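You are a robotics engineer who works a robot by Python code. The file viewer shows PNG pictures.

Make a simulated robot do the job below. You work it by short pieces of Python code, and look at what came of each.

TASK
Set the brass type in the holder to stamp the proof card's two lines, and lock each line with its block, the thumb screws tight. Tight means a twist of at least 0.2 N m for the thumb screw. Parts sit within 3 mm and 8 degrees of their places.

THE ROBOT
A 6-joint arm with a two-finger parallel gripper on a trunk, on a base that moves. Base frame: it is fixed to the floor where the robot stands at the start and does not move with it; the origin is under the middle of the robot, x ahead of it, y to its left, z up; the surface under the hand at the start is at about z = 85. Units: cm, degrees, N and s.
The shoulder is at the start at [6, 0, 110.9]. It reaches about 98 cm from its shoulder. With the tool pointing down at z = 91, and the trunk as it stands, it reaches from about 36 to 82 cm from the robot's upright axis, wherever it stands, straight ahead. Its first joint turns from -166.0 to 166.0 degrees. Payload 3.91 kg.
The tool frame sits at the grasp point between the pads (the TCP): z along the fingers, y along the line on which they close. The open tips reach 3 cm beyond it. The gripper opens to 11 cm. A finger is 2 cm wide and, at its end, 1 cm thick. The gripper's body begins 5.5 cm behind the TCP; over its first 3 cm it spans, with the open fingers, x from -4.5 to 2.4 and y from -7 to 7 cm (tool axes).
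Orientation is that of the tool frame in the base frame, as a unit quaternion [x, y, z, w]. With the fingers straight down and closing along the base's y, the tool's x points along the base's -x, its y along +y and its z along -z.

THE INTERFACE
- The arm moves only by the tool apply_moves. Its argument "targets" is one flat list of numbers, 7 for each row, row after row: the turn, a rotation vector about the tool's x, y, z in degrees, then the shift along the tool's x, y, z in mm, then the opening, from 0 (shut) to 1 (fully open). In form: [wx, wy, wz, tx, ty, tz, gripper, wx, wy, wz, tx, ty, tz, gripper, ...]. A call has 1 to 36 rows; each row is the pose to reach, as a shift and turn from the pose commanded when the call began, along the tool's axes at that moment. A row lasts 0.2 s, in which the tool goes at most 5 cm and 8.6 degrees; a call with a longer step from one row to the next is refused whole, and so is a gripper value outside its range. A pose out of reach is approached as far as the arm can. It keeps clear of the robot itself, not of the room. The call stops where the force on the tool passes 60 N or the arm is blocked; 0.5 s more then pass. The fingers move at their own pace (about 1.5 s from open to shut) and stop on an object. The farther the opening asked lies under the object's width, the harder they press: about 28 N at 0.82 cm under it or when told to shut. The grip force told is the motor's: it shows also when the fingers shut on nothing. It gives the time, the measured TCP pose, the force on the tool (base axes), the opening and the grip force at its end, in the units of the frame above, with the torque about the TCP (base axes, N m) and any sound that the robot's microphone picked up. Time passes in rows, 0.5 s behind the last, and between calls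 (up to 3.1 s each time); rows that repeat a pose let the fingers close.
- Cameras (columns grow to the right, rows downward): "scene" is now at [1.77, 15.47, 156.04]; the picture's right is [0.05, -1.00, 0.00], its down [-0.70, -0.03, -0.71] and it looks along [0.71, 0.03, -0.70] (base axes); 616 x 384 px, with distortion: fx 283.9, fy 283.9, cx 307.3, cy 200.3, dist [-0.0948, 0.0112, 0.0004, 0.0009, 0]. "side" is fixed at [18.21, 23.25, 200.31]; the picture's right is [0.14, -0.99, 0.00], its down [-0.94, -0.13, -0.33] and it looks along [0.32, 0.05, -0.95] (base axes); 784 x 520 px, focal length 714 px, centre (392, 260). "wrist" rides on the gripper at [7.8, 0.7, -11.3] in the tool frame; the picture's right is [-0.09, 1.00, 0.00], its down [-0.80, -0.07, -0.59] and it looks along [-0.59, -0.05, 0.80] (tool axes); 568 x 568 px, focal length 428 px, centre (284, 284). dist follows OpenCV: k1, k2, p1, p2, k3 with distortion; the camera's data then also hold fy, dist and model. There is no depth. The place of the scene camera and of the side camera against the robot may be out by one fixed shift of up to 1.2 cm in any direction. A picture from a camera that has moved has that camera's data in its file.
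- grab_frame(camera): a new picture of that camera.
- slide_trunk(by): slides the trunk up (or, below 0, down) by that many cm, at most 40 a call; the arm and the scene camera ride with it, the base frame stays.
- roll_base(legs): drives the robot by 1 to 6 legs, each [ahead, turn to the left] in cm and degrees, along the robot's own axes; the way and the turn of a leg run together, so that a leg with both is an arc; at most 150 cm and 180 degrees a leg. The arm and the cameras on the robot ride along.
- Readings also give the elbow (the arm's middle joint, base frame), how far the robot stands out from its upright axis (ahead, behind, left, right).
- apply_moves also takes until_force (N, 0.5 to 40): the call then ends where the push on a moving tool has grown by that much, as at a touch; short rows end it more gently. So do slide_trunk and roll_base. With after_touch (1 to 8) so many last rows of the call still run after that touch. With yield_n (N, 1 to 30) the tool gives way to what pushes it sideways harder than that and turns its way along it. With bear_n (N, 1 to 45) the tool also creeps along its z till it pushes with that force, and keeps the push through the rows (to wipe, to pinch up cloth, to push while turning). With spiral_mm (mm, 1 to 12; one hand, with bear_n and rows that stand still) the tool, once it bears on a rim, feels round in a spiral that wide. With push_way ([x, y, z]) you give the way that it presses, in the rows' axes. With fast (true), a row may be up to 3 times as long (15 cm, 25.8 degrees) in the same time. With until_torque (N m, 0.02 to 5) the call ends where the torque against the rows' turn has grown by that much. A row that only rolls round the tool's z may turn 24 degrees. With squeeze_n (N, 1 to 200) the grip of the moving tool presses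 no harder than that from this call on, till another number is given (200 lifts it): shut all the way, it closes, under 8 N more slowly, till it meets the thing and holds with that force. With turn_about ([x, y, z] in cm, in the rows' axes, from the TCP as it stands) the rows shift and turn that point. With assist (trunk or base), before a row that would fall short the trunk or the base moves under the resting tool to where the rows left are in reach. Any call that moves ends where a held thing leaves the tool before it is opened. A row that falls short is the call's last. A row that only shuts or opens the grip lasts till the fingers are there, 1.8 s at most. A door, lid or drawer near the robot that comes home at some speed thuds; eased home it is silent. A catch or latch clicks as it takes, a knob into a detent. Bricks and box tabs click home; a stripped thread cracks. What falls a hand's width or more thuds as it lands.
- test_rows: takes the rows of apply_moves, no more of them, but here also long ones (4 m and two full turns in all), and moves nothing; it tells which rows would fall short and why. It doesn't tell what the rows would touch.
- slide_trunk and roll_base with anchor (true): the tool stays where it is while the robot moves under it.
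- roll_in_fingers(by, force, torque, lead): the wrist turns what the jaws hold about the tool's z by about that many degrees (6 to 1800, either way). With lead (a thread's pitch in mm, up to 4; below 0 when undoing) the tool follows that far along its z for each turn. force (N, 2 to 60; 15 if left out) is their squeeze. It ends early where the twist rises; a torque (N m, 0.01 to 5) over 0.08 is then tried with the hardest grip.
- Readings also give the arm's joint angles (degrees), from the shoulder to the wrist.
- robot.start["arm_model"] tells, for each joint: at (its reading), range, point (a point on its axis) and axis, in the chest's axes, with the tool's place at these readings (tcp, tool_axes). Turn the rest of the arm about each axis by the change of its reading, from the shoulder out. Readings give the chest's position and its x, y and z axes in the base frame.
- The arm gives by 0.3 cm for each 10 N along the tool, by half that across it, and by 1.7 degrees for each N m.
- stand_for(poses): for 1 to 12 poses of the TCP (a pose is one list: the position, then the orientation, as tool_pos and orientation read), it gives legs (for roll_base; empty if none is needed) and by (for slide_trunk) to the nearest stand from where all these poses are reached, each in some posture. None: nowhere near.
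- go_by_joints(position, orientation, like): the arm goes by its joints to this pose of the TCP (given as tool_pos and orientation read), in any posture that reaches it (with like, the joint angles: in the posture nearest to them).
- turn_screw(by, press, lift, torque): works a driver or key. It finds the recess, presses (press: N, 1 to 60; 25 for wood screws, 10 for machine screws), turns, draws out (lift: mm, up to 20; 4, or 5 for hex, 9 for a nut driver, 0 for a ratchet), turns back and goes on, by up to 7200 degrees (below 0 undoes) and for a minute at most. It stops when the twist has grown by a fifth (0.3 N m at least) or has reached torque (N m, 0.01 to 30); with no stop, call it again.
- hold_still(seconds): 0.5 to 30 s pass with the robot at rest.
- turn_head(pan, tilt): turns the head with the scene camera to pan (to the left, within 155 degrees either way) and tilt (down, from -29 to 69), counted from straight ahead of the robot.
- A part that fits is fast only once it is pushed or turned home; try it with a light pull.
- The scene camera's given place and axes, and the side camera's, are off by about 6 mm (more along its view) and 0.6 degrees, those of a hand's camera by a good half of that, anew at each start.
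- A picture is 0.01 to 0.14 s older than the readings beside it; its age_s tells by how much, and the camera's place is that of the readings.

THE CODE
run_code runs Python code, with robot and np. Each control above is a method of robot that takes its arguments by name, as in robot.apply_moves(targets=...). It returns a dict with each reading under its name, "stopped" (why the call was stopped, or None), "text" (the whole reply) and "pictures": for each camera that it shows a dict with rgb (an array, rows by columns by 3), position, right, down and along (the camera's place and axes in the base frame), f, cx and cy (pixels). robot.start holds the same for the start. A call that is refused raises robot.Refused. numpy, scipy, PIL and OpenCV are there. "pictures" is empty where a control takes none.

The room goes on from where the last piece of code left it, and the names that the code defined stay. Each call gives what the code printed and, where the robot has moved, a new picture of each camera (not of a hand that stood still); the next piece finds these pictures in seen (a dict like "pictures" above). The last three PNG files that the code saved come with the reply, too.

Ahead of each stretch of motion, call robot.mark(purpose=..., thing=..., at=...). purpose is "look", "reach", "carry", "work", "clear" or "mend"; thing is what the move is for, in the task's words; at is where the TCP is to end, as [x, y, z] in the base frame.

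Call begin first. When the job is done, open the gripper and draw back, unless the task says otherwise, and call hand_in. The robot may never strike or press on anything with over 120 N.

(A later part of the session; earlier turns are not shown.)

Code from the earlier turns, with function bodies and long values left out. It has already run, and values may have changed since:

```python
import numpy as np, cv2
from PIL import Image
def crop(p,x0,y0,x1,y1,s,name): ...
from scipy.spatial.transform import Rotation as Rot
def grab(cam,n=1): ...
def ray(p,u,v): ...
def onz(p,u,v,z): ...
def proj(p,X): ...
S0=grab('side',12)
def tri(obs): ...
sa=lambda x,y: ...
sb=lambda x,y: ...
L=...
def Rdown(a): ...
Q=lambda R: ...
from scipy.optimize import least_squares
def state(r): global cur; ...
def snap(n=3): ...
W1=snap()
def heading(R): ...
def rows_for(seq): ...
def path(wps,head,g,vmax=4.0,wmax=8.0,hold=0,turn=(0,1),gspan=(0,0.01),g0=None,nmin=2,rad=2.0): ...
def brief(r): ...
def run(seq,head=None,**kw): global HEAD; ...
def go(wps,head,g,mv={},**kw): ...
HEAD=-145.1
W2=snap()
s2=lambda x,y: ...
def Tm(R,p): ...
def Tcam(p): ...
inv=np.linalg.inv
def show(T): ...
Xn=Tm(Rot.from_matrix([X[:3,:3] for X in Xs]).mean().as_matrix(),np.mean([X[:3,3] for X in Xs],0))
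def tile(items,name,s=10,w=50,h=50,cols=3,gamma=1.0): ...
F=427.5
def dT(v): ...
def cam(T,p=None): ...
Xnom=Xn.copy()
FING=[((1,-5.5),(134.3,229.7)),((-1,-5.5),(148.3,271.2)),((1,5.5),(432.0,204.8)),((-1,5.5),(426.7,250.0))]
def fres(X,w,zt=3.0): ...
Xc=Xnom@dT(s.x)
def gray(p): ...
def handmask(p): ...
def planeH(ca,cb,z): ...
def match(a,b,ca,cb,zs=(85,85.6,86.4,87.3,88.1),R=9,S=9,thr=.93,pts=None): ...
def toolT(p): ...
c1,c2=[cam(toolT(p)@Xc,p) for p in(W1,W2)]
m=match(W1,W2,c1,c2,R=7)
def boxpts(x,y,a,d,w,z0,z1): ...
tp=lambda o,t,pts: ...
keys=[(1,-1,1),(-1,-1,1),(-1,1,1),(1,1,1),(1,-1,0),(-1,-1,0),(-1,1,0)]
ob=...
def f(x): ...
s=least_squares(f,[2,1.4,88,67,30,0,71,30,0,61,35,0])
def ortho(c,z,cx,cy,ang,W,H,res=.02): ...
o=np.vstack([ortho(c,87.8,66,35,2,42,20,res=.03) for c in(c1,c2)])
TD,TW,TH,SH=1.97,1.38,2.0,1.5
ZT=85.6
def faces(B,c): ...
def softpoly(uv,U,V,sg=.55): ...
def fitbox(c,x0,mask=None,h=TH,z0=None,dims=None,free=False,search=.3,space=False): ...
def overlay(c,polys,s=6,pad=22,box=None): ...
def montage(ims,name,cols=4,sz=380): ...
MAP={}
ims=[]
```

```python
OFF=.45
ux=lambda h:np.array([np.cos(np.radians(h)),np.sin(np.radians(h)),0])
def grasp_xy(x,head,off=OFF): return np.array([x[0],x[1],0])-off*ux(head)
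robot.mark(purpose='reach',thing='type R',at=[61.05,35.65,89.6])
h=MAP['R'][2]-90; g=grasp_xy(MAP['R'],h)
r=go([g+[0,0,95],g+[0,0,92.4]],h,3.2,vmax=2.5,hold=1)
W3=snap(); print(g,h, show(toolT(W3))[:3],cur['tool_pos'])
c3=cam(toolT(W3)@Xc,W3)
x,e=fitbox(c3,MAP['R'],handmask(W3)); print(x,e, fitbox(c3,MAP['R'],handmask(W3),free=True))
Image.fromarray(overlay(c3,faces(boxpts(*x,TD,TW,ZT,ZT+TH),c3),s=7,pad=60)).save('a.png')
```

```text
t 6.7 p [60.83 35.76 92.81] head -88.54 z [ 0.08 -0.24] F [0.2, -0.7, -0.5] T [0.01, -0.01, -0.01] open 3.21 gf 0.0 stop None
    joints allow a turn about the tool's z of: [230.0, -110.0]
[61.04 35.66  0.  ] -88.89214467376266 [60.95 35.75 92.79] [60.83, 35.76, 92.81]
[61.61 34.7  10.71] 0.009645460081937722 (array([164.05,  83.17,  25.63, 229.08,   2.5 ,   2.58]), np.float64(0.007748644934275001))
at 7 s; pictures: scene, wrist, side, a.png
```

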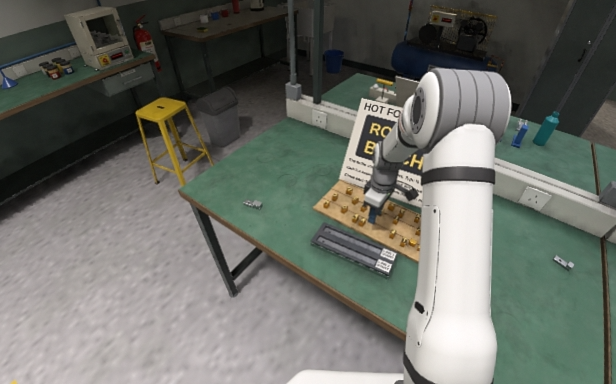

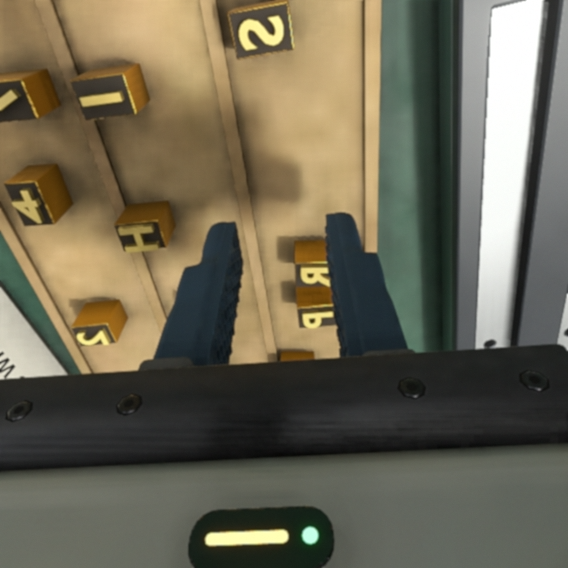

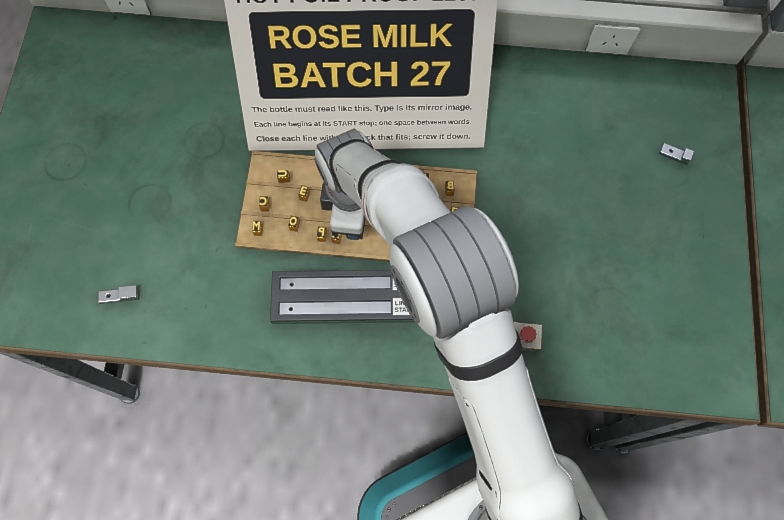

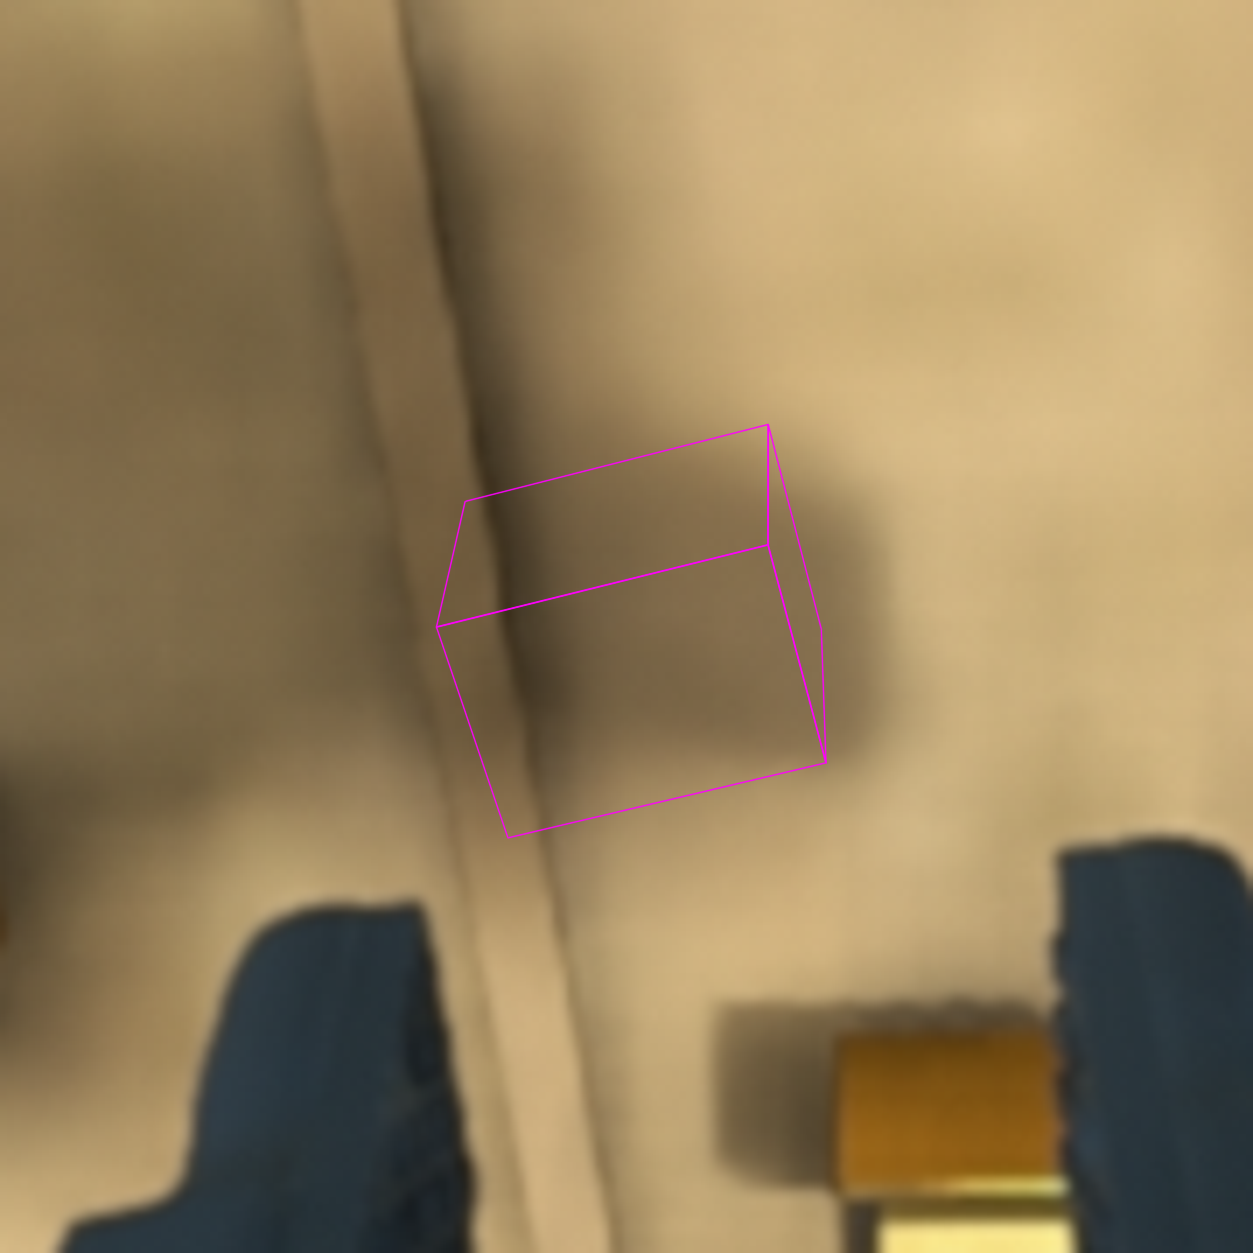

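```python
W3b=snap(); print(W3['position'],W3b['position'],np.abs(W3b['f32']-W3['f32']).mean())
S1=grab('side',4)
Image.fromarray(np.vstack([np.array(Image.fromarray(p['rgb']).crop((225,140,490,335)).resize((1060,780),Image.LANCZOS)) for p in(S0,S1)])).save('b.png')
hm=handmask(W3b); c3=cam(toolT(W3b)@Xc,W3b); ims=[]
for k in['S','I','H','4','2']:
    x,e=fitbox(c3,MAP[k],hm); print(k,x,x-MAP[k],round(e,3)); ims.append(overlay(c3,faces(boxpts(*x,TD,TW,ZT,ZT+TH),c3),s=8,pad=8))
    print('   free',fitbox(c3,x,hm,free=True)[0])
print(onz(c3,295,240,ZT),onz(c3,295,262,ZT+TH),onz(c3,297,287,ZT+TH))
ims.append(np.array(Image.fromarray(W3b['rgb']).crop((260,220,380,340)).resize((600,600),Image.BICUBIC)))
montage(ims,'a.png',cols=3,sz=480)
```

```text
[ 60.44  27.98 104.12] [ 60.44  27.98 104.12] 4.250809
S [61.13 29.03  5.55] [-0.03  0.11  0.13] 0.033
   free [61.   28.73  5.08  1.53  0.96  5.12]
I [67.06 30.72  4.59] [0.07 0.13 0.17] 0.02
   free [67.07 30.71  4.09  1.93  1.33  1.9 ]
H [67.27 36.43  2.55] [0.07 0.15 1.31] 0.019
   free [67.25 36.41  1.91  1.96  1.36  2.12]
4 [71.47 34.63 90.86] [0.11 0.16 1.27] 0.019
   free [71.45 34.61 90.72  1.92  1.34  2.  ]
2 [71.21 42.02  4.06] [0.04 0.12 1.43] 0.023
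   free [71.19 42.    3.43  1.93  1.34  2.01]
[60.52 38.2  85.6 ] [60.56 38.19 87.6 ] [60.54 39.61 87.6 ]
at 7 s; pictures: b.png, a.png
```

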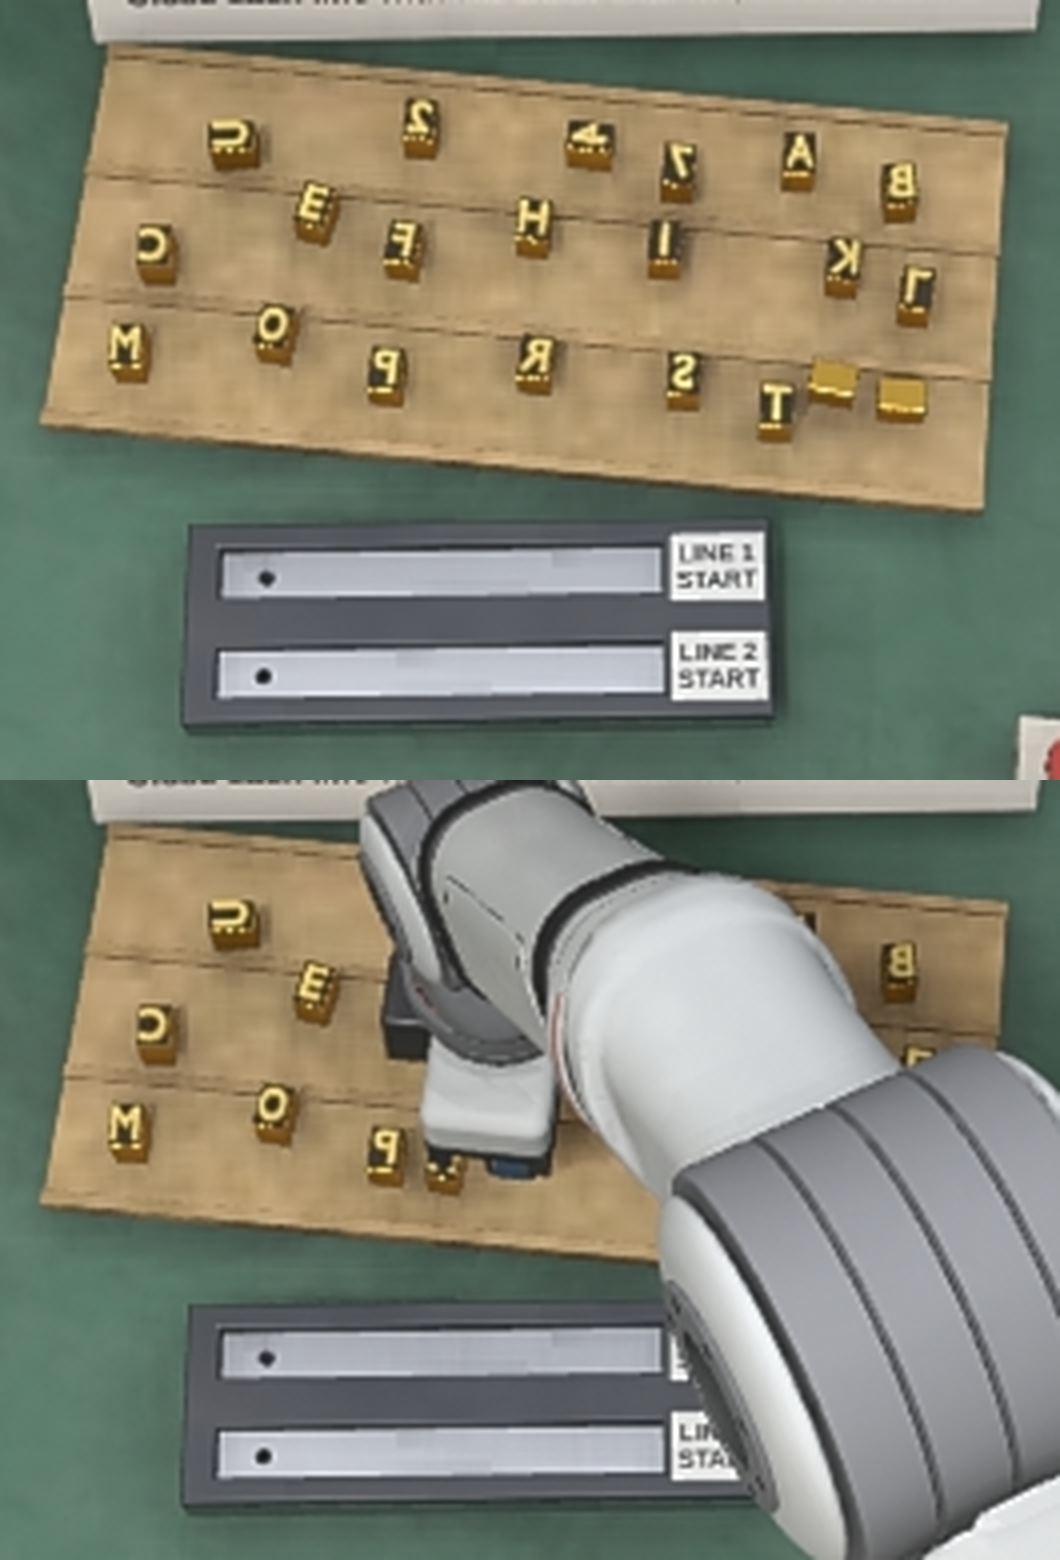

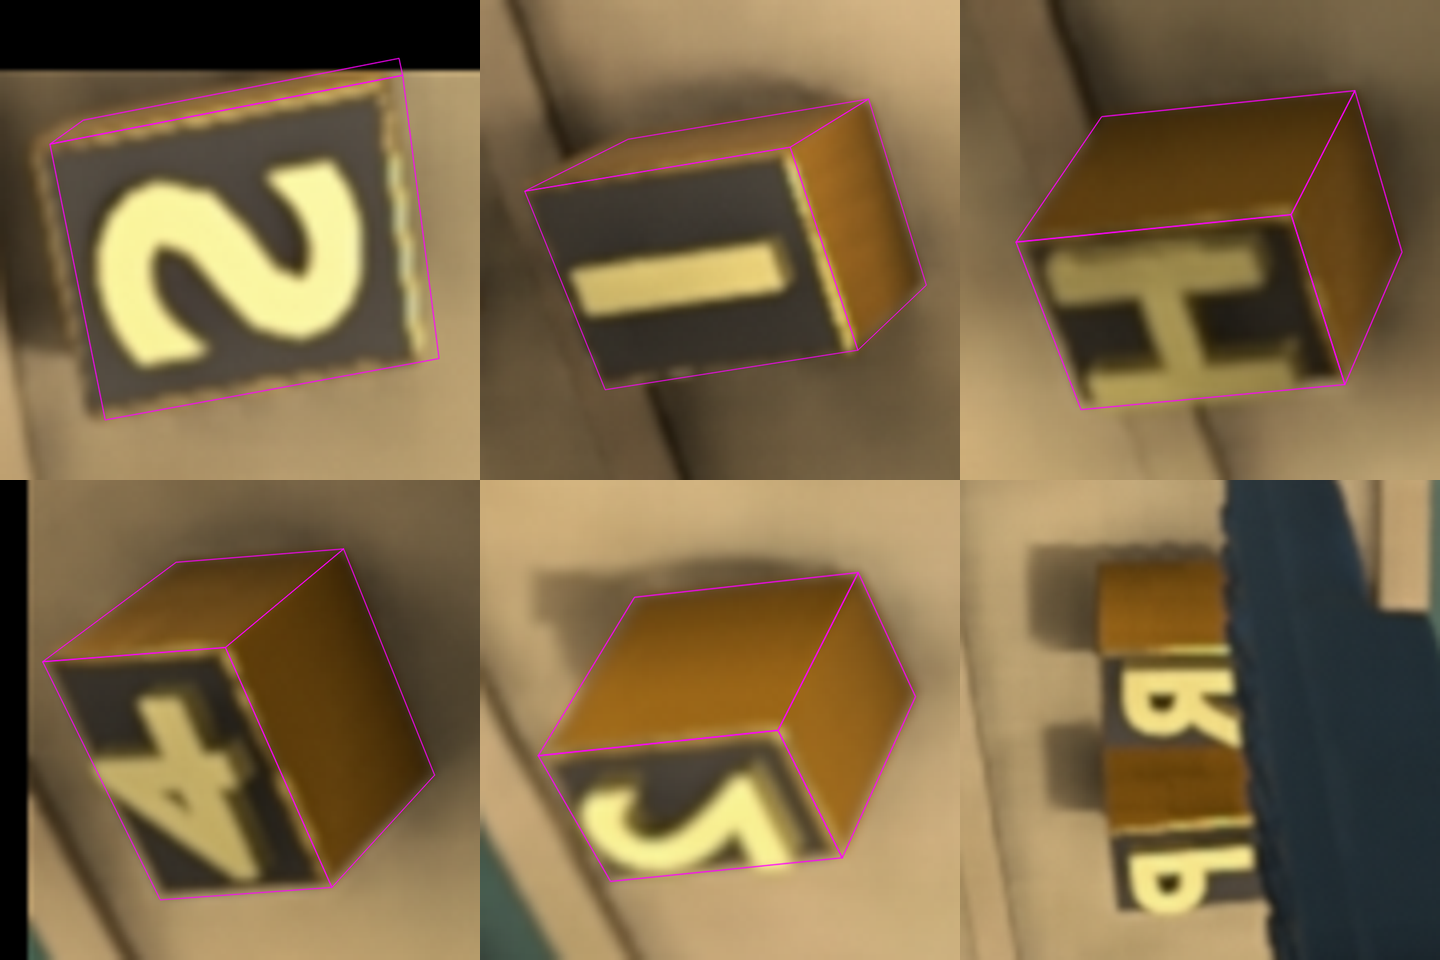

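```python
VIEWS=[W1,W2,W3b]; PAIRS={}
def poseT(p):
    A=toolT(p); B=Tm(p['tR'],p['tp']); return A
for p in VIEWS: p['T']=poseT(p)
def addpair(i,j,**kw):
    a,b=VIEWS[i],VIEWS[j]; m=match(a,b,cam(a['T']@Xc),cam(b['T']@Xc),**kw)
    if len(m): PAIRS[(i,j)]=(np.array(list(m.keys()),float),np.array([v[0] for v in m.values()]))
    return len(m)
print(addpair(0,1,R=7),addpair(1,2,R=8),addpair(0,2,R=7))
def tri2(Ta,Tb,ua,ub):
    da=np.c_[(ua-284)/F,np.ones(len(ua))]@Ta[:3,:3].T; db=np.c_[(ub-284)/F,np.ones(len(ub))]@Tb[:3,:3].T
    da/=np.linalg.norm(da,axis=1)[:,None]; db/=np.linalg.norm(db,axis=1)[:,None]
    w=Tb[:3,3]-Ta[:3,3]; c=(da*db).sum(1); s=((da@w)-c*(db@w))/(1-c*c); t=(c*(da@w)-(db@w))/(1-c*c)
    A=Ta[:3,3]+s[:,None]*da; B=Tb[:3,3]+t[:,None]*db; n=np.cross(da,db); n/=np.linalg.norm(n,axis=1)[:,None]
    return (A+B)/2,((A-B)*n).sum(1)*F/np.hypot(s,t)
def BA(sp=.05,sr=.1):
    global Xc,FW
    n=len(VIEWS)
    def un(x): return Xnom@dT(x[:6]),[poseT(p)@dT(x[7+6*i:13+6*i]) for i,p in enumerate(VIEWS)]
    def res(x):
        X,Ts=un(x); o=[fres(X,x[6])/.3,x[:3]/.4,x[3:6]/.4,[(x[6]-1)/.1],(x[7:].reshape(-1,6)/([sp]*3+[sr]*3)).ravel()]
        for (i,j),(ua,ub) in PAIRS.items():
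            e=tri2(Ts[i]@X,Ts[j]@X,ua,ub)[1]/.35; o.append(np.sign(e)*np.sqrt(2*np.log1p(e*e/2)))
        return np.concatenate(o)
    s=least_squares(res,np.r_[show(inv(Xnom)@Xc),.95,np.zeros(6*n)]); Xc,Ts=un(s.x); FW=s.x[6]
    for p,T in zip(VIEWS,Ts): p['T']=T
    print('X',show(Xc),FW,'fing',fres(Xc,FW)); print(s.x[7:].reshape(-1,6))
BA()
for (i,j),(ua,ub) in PAIRS.items():
    X,e=tri2(VIEWS[i]['T']@Xc,VIEWS[j]['T']@Xc,ua,ub); print(i,j,np.median(np.abs(e)).round(2),np.sort(X[:,2]))
tile([(W3b,205,210),(W3b,310,205)],'a.png',s=10,w=60,h=70,cols=2,gamma=.6)
for y in(-1.6,1.6): print(proj(cam(Xc),[[FW,y,3],[-FW,y,3]]))
```

```text
23 14 5
X [  8.28   0.79 -11.1  -27.59 -30.13  91.69] 0.9545908638986581 fing [-0.09 -0.14  0.12  0.1   0.14  0.18 -0.18 -0.13]
[[ 0.01  0.03 -0.   -0.04  0.03  0.01]
 [-0.03 -0.04 -0.02  0.04 -0.07 -0.  ]
 [ 0.04  0.02  0.03  0.    0.03 -0.03]]
0 1 0.16 [81.94 85.14 85.4  85.53 85.56 85.62 85.73 85.97 86.18 86.26 86.28 86.52 86.6  86.69 86.81 86.99 87.07 87.14 87.18 87.19 87.2  87.25 87.42]
1 2 0.12 [84.86 85.53 85.73 86.33 86.84 87.74 87.81 87.84 87.88 87.9  87.97 88.04 88.04 88.33]
0 2 0.43 [84.84 85.07 85.68 88.04 88.55]
[[237.32 221.05]
 [244.82 263.87]]
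[[323.96 213.91]
 [325.7  257.64]]
at 7 s; pictures: a.png
```

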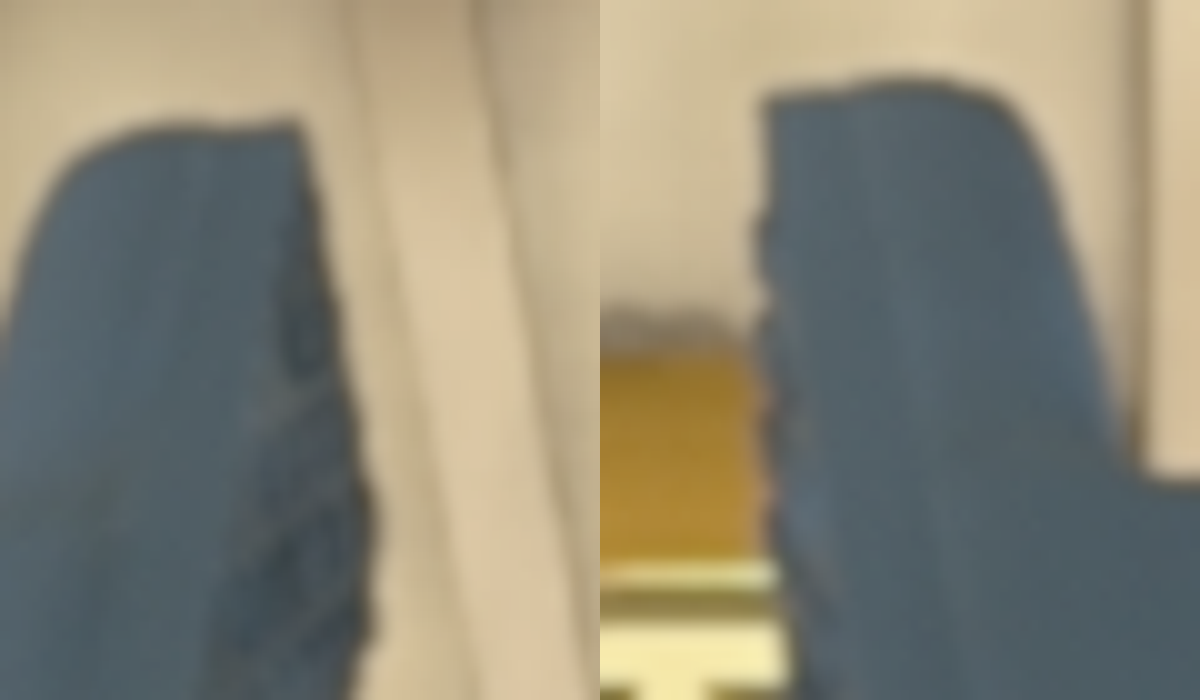

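```python
FING=[((1,-5.505),(134.3,229.7)),((-1,-5.505),(148.3,271.2)),((1,5.505),(432.0,204.8)),((-1,5.505),(426.7,250.0)),((1,-1.605),(234.7,221.5)),((1,1.605),(325.7,214.2))]
def fres(X,w,zt=3.0):
    c=cam(X)
    f=lambda dl:np.concatenate([proj(c,[a*w,b+np.sign(b)*dl,zt])[0]-uv for (a,b),uv in FING])
    r0,r1=f(0),f(.1); d=r1-r0; return r0-d*(r0@d)/(d@d)
BA()
for (i,j),(ua,ub) in PAIRS.items():
    X,e=tri2(VIEWS[i]['T']@Xc,VIEWS[j]['T']@Xc,ua,ub); print(i,j,np.median(np.abs(e)).round(2),np.sort(X[:,2]))
cs=[cam(p['T']@Xc,p) for p in VIEWS]; hms=[handmask(p) for p in VIEWS]
for z0 in(85.5,85.7,85.9):
  for k in['I','H','4']:
    o=[fitbox(cs[i],MAP[k],hms[i],z0=z0,free=True,search=.2)[0] for i in(1,2)]
    print(z0,k,o[0],o[1],(o[1]-o[0])[:2])
```

```text
X [  8.47   0.89 -11.37 -27.47 -30.4   91.73] 0.9714314556038438 fing [-0.21  0.07  0.07  0.07  0.04  0.32 -0.18 -0.1   0.15 -0.07  0.12 -0.29]
[[-0.    0.01 -0.01 -0.04 -0.    0.01]
 [-0.03 -0.01 -0.01  0.02 -0.05  0.  ]
 [ 0.04  0.01  0.02  0.01  0.03 -0.03]]
0 1 0.16 [82.57 85.4  85.75 85.88 85.92 85.95 86.04 86.28 86.45 86.58 86.62 86.84 86.91 87.1  87.11 87.36 87.42 87.46 87.5  87.5  87.51 87.69 87.88]
1 2 0.12 [85.18 85.84 86.05 86.65 87.15 88.04 88.11 88.16 88.18 88.21 88.27 88.37 88.37 88.63]
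0 2 0.38 [85.32 85.58 85.99 88.45 89.12]
85.5 I [67.13 30.58  3.6   1.92  1.3   2.03] [67.19 30.57  3.98  1.98  1.35  1.92] [ 0.06 -0.01]
85.5 H [67.38 36.37  0.68  1.99  1.37  2.19] [67.39 36.39  1.88  2.    1.39  2.14] [0.01 0.02]
85.5 4 [71.63 34.55 90.6   1.91  1.39  1.96] [71.68 34.55 90.57  1.96  1.37  2.04] [ 0.05 -0.01]
85.7 I [67.06 30.52  3.61  1.91  1.29  2.01] [67.11 30.53  3.99  1.96  1.34  1.9 ] [0.05 0.01]
85.7 H [67.32 36.28  0.68  1.97  1.36  2.17] [67.31 36.29  1.88  1.98  1.37  2.12] [-0.    0.02]
85.7 4 [71.53 34.47 90.6   1.89  1.38  1.94] [71.55 34.47 90.55  1.94  1.36  2.02] [0.02 0.  ]
85.9 I [67.   30.46  3.61  1.89  1.28  2.  ] [67.04 30.5   3.99  1.94  1.33  1.88] [0.04 0.04]
85.9 H [67.25 36.18  0.68  1.96  1.35  2.16] [67.24 36.2   1.89  1.96  1.36  2.1 ] [-0.01  0.02]
85.9 4 [71.44 34.38 90.61  1.88  1.37  1.93] [71.43 34.39 90.55  1.92  1.34  1.99] [-0.01  0.01]
at 7 s; pictures: none, as the robot has not moved
```

```python
TD,TW,TH=1.95,1.36,2.0; ZT=85.88
for k in MAP:
    sp=k[0]=='s'
    if k=='R': continue
    for i in(1,0):
        uv=proj(cs[i],np.array(list(boxpts(*MAP[k],TD,TW,ZT,ZT+TH).values())))
        if uv.min()<2 or uv.max()>565 or hms[i][uv[:,1].astype(int),uv[:,0].astype(int)].any(): continue
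        MAP[k]=fitbox(cs[i],MAP[k],hms[i],h=SH if sp else TH,space=sp)[0]; break
    print(k,MAP[k],end='; ')
m=hms[2].copy(); m[286:]=1
x,e=fitbox(cs[2],[59.55,38.85,-2],m); print('\nR',x,e); MAP['R']=x
Image.fromarray(overlay(cs[2],faces(boxpts(*x,TD,TW,ZT,ZT+TH),cs[2]),s=7,pad=30)).save('a.png')
assert abs(x[0]-59.55)<.25 and abs(x[1]-38.85)<.25
def setpose(T):
    cur['tool_pos']=T[:3,3].tolist(); cur['orientation']=Q(T[:3,:3])
setpose(VIEWS[2]['T'])
h=x[2]-90; g=grasp_xy(x,h)
robot.mark(purpose='reach',thing='type R',at=(g+[0,0,89.85]).tolist())
r=go([g+[0,0,92.6],g+[0,0,89.9]],h,3.2,vmax=1.3,hold=1,rad=1.2)
W4=snap(); print(g,h,show(toolT(W4))[:3],heading(toolT(W4)))
c4=cam(toolT(W4)@Xc,W4); x,e=fitbox(c4,MAP['R'],handmask(W4)); print(x,e, 'in tool',(inv(toolT(W4))@[x[0],x[1],ZT,1])[:3])
Image.fromarray(overlay(c4,faces(boxpts(*x,TD,TW,ZT,ZT+TH),c4),s=6,pad=50)).save('b.png')
```

```text
U [69.16 50.1  92.  ]; 2 [71.25 41.86  2.54]; 4 [71.44 34.4  89.69]; 7 [70.65 30.43  3.24]; A [71.88 25.36  7.22]; B [71.13 20.79 10.32]; C [63.62 52.29  2.  ]; E [66.66 45.67 -6.81]; F [65.45 41.57 -2.13]; H [67.27 36.23  1.28]; I [67.04 30.5   4.19]; K [67.23 22.77  2.05]; L [66.29 19.52  0.45]; M [59.   52.58  2.  ]; O [60.88 46.3  -0.9 ]; P [59.65 41.27  2.96]; S [61.2  28.84  5.34]; T [60.27 24.82  6.44]; s1 [62.05 22.53 87.95]; s2 [61.76 19.56 92.84]; 
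R [59.59 38.67  4.24] 0.025661864166173737
t 8.4 p [59.44 39.09 89.92] head -85.95 z [-0.08 -0.08] F [-0.4, -0.6, 0.0] T [0.03, -0.02, 0.01] open 3.21 gf 0.1 stop None
    joints allow a turn about the tool's z of: [230.0, -110.0]
[59.55 39.12  0.  ] -85.76158524155284 [59.46 39.02 89.82] -86.00640722058232
[59.57 38.59 -2.25] 0.05877106506154569 in tool [ 0.44 -0.09  3.94]
at 8 s; pictures: scene, wrist, side, a.png, b.png
```

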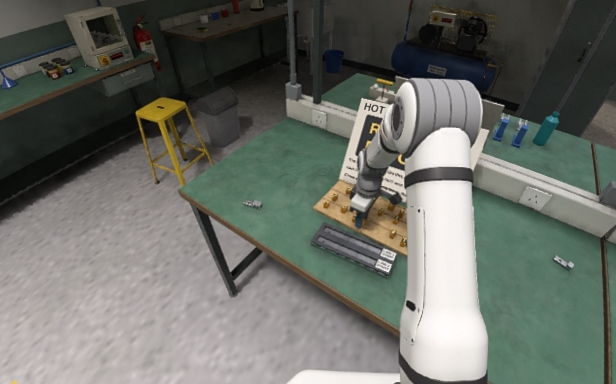

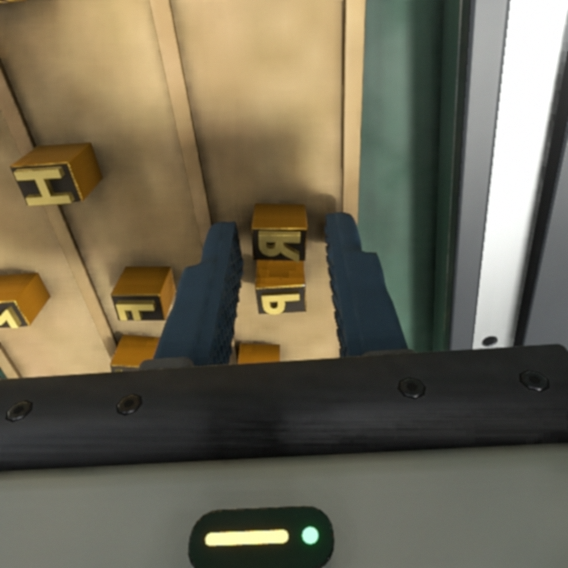

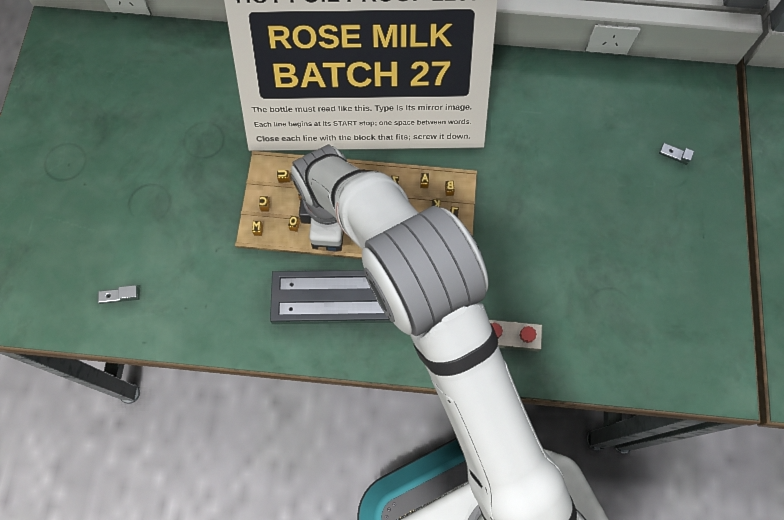

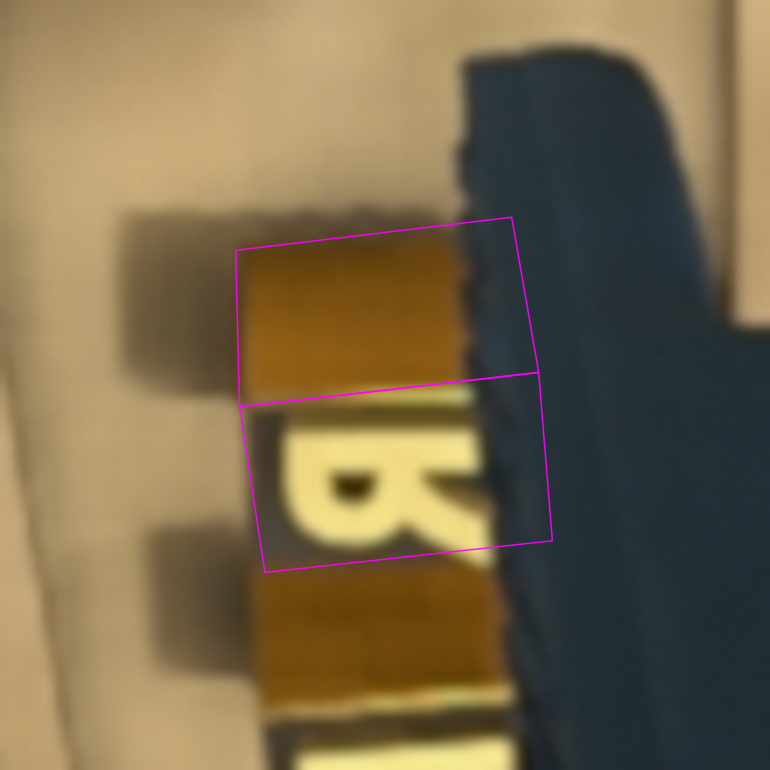

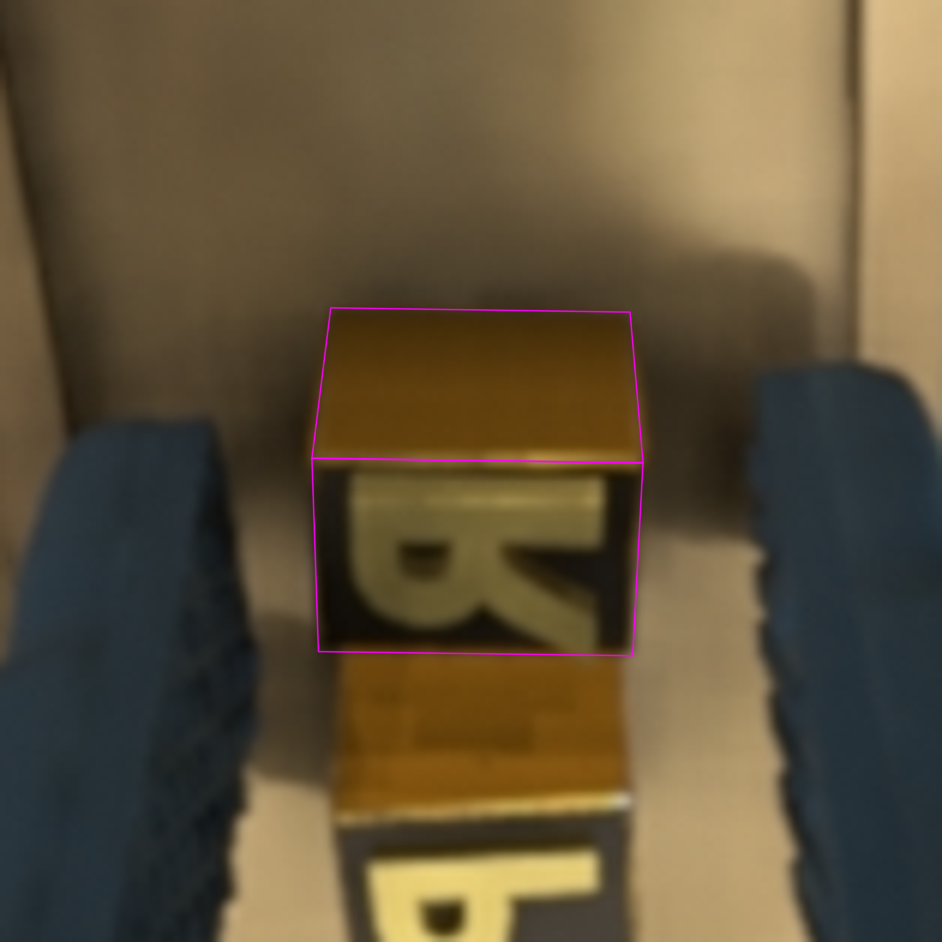

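```python
VIEWS.append(W4); W4['T']=poseT(W4); print(addpair(2,3,R=8),addpair(1,3,R=8)); BA()
cs=[cam(p['T']@Xc,p) for p in VIEWS]; hms=[handmask(p) for p in VIEWS]
ZH=87.52
o=np.vstack([ortho(c,ZH,49.8,36,9.1,26,9.4,res=.02)[:360 if i>1 else 470] for i,c in enumerate(cs)])
Image.fromarray(o).save('a.png')
import matplotlib; matplotlib.use('Agg'); import matplotlib.pyplot as plt
fig,ax=plt.subplots(2,1,figsize=(14,9))
for i,c in enumerate(cs):
    o=ortho(c,ZH,49.8,36,9.1,26,9.4,res=.01).astype(float).mean(2)
    ax[0].plot((np.arange(940)-469.5)*.01,o[:,1150:1350].mean(1),label='%d v=%.1f h=%.1f'%(i,-(c['position']-[49.8,36,0])@ux(9.1),c['position'][2]-ZH))
    if i<2: ax[1].plot(-(np.arange(2600)-1299.5)*.01,o[250:300].mean(0))
ax[0].legend(); ax[0].set_xticks(np.arange(-4.6,4.7,.4)); ax[0].grid(); ax[1].set_xticks(np.arange(-13,13,1)); ax[1].grid(); plt.tight_layout(); plt.savefig('b.png'); plt.close()
```

```text
11 6
X [  8.45   0.89 -11.38 -27.39 -30.34  91.74] 0.9704667207863804 fing [-0.2   0.06  0.04  0.07  0.03  0.32 -0.15 -0.1   0.16 -0.07  0.11 -0.29]
[[-0.01  0.01 -0.01 -0.02 -0.01  0.03]
 [-0.02 -0.    0.   -0.02 -0.01  0.03]
 [ 0.09  0.03  0.02 -0.04  0.07 -0.02]
 [-0.05 -0.03 -0.01  0.07 -0.07 -0.07]]
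Traceback (most recent call last):
  File "code18", line 7, in <module>
    import matplotlib; matplotlib.use('Agg'); import matplotlib.pyplot as plt
    ^^^^^^^^^^^^^^^^^
ModuleNotFoundError: No module named 'matplotlib'
at 8 s; pictures: a.png
```

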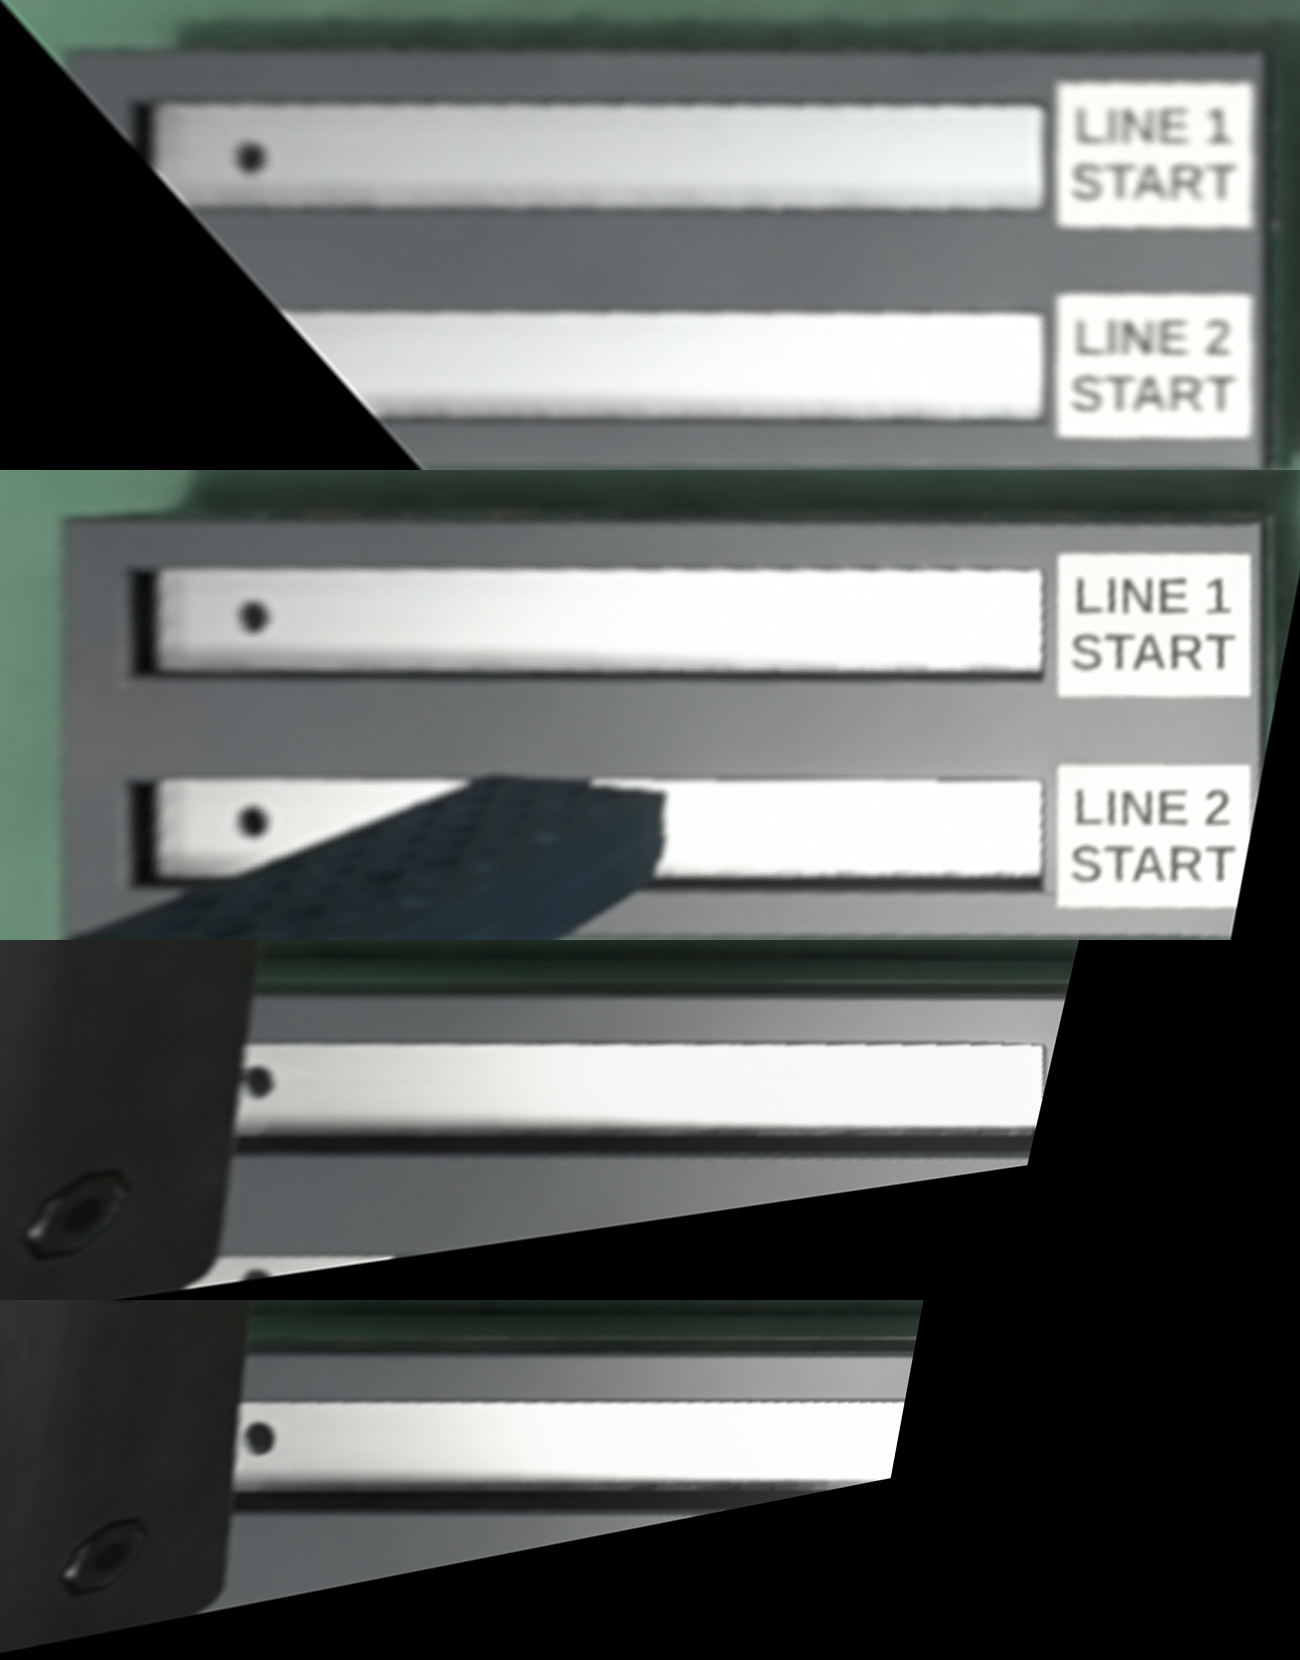

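```python
HA=9.1; HO=np.array([52.60,28.49,0]); ZF=86.85; HH=HA-90
def hp(u,v=0,z=0): return HO+u*ux(HA+90)-v*ux(HA)+[0,0,z]
def toh(X): d=np.array([X[0],X[1],0])-HO; return np.array([d@ux(HA+90),-d@ux(HA)])
def chain(*parts):
    """parts: functions that each give rows from the pose where the last one ends"""
    global cur,HEAD
    save,sh=dict(cur),HEAD; seq=[]
    for f in parts:
        s=f(); seq+=s; p,R,g=s[-1]; cur=dict(cur); cur['tool_pos']=list(p); cur['orientation']=Q(R)
        h=heading(R); HEAD=h+360*round((HEAD-h)/360) if not hasattr(f,'head') else f.head
    end=HEAD; cur,HEAD=save,sh
    return seq,end
def seg(wps,head,g,**kw):
    f=lambda:path(wps,head,g,**kw); f.head=head; return f
def still(g,n=1): return lambda:[(*state(cur),g)]*n
setpose(W4['T']); p0=W4['T'][:3,3].copy()
robot.mark(purpose='carry',thing='type R',at=hp(1.5,0,90.85).tolist())
seq,h=chain(seg([p0+[0.06,0,0]],-91.5,2.6,nmin=1),still(1.1,2),seg([p0+[0,0,4.6],hp(1.5,0,94.4),hp(1.5,0,92.1)],HH,1.1,vmax=2.8,turn=(.15,.85),hold=1))
print(len(seq)); r=run(seq,h)
W5=snap(); W5['T']=poseT(W5); print(toh(W5['T'][:3,3]),W5['T'][2,3],heading(W5['T']),toh(W5['tp']))
crop(W5,180,60,400,360,4.5,'a.png')
```

```text
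12
t 11.5 p [52.61 29.82 92.05] head -81.33 z [0.14 0.34] F [0.0, 0.1, 0.0] T [0.0, 0.01, 0.03] open 1.94 gf 22.4 stop None
    joints allow a turn about the tool's z of: [240.0, -100.0]
[ 1.39 -0.11] 91.99684447646857 -81.196411390263 [ 1.31 -0.22]
at 11 s; pictures: scene, wrist, side, a.png
```

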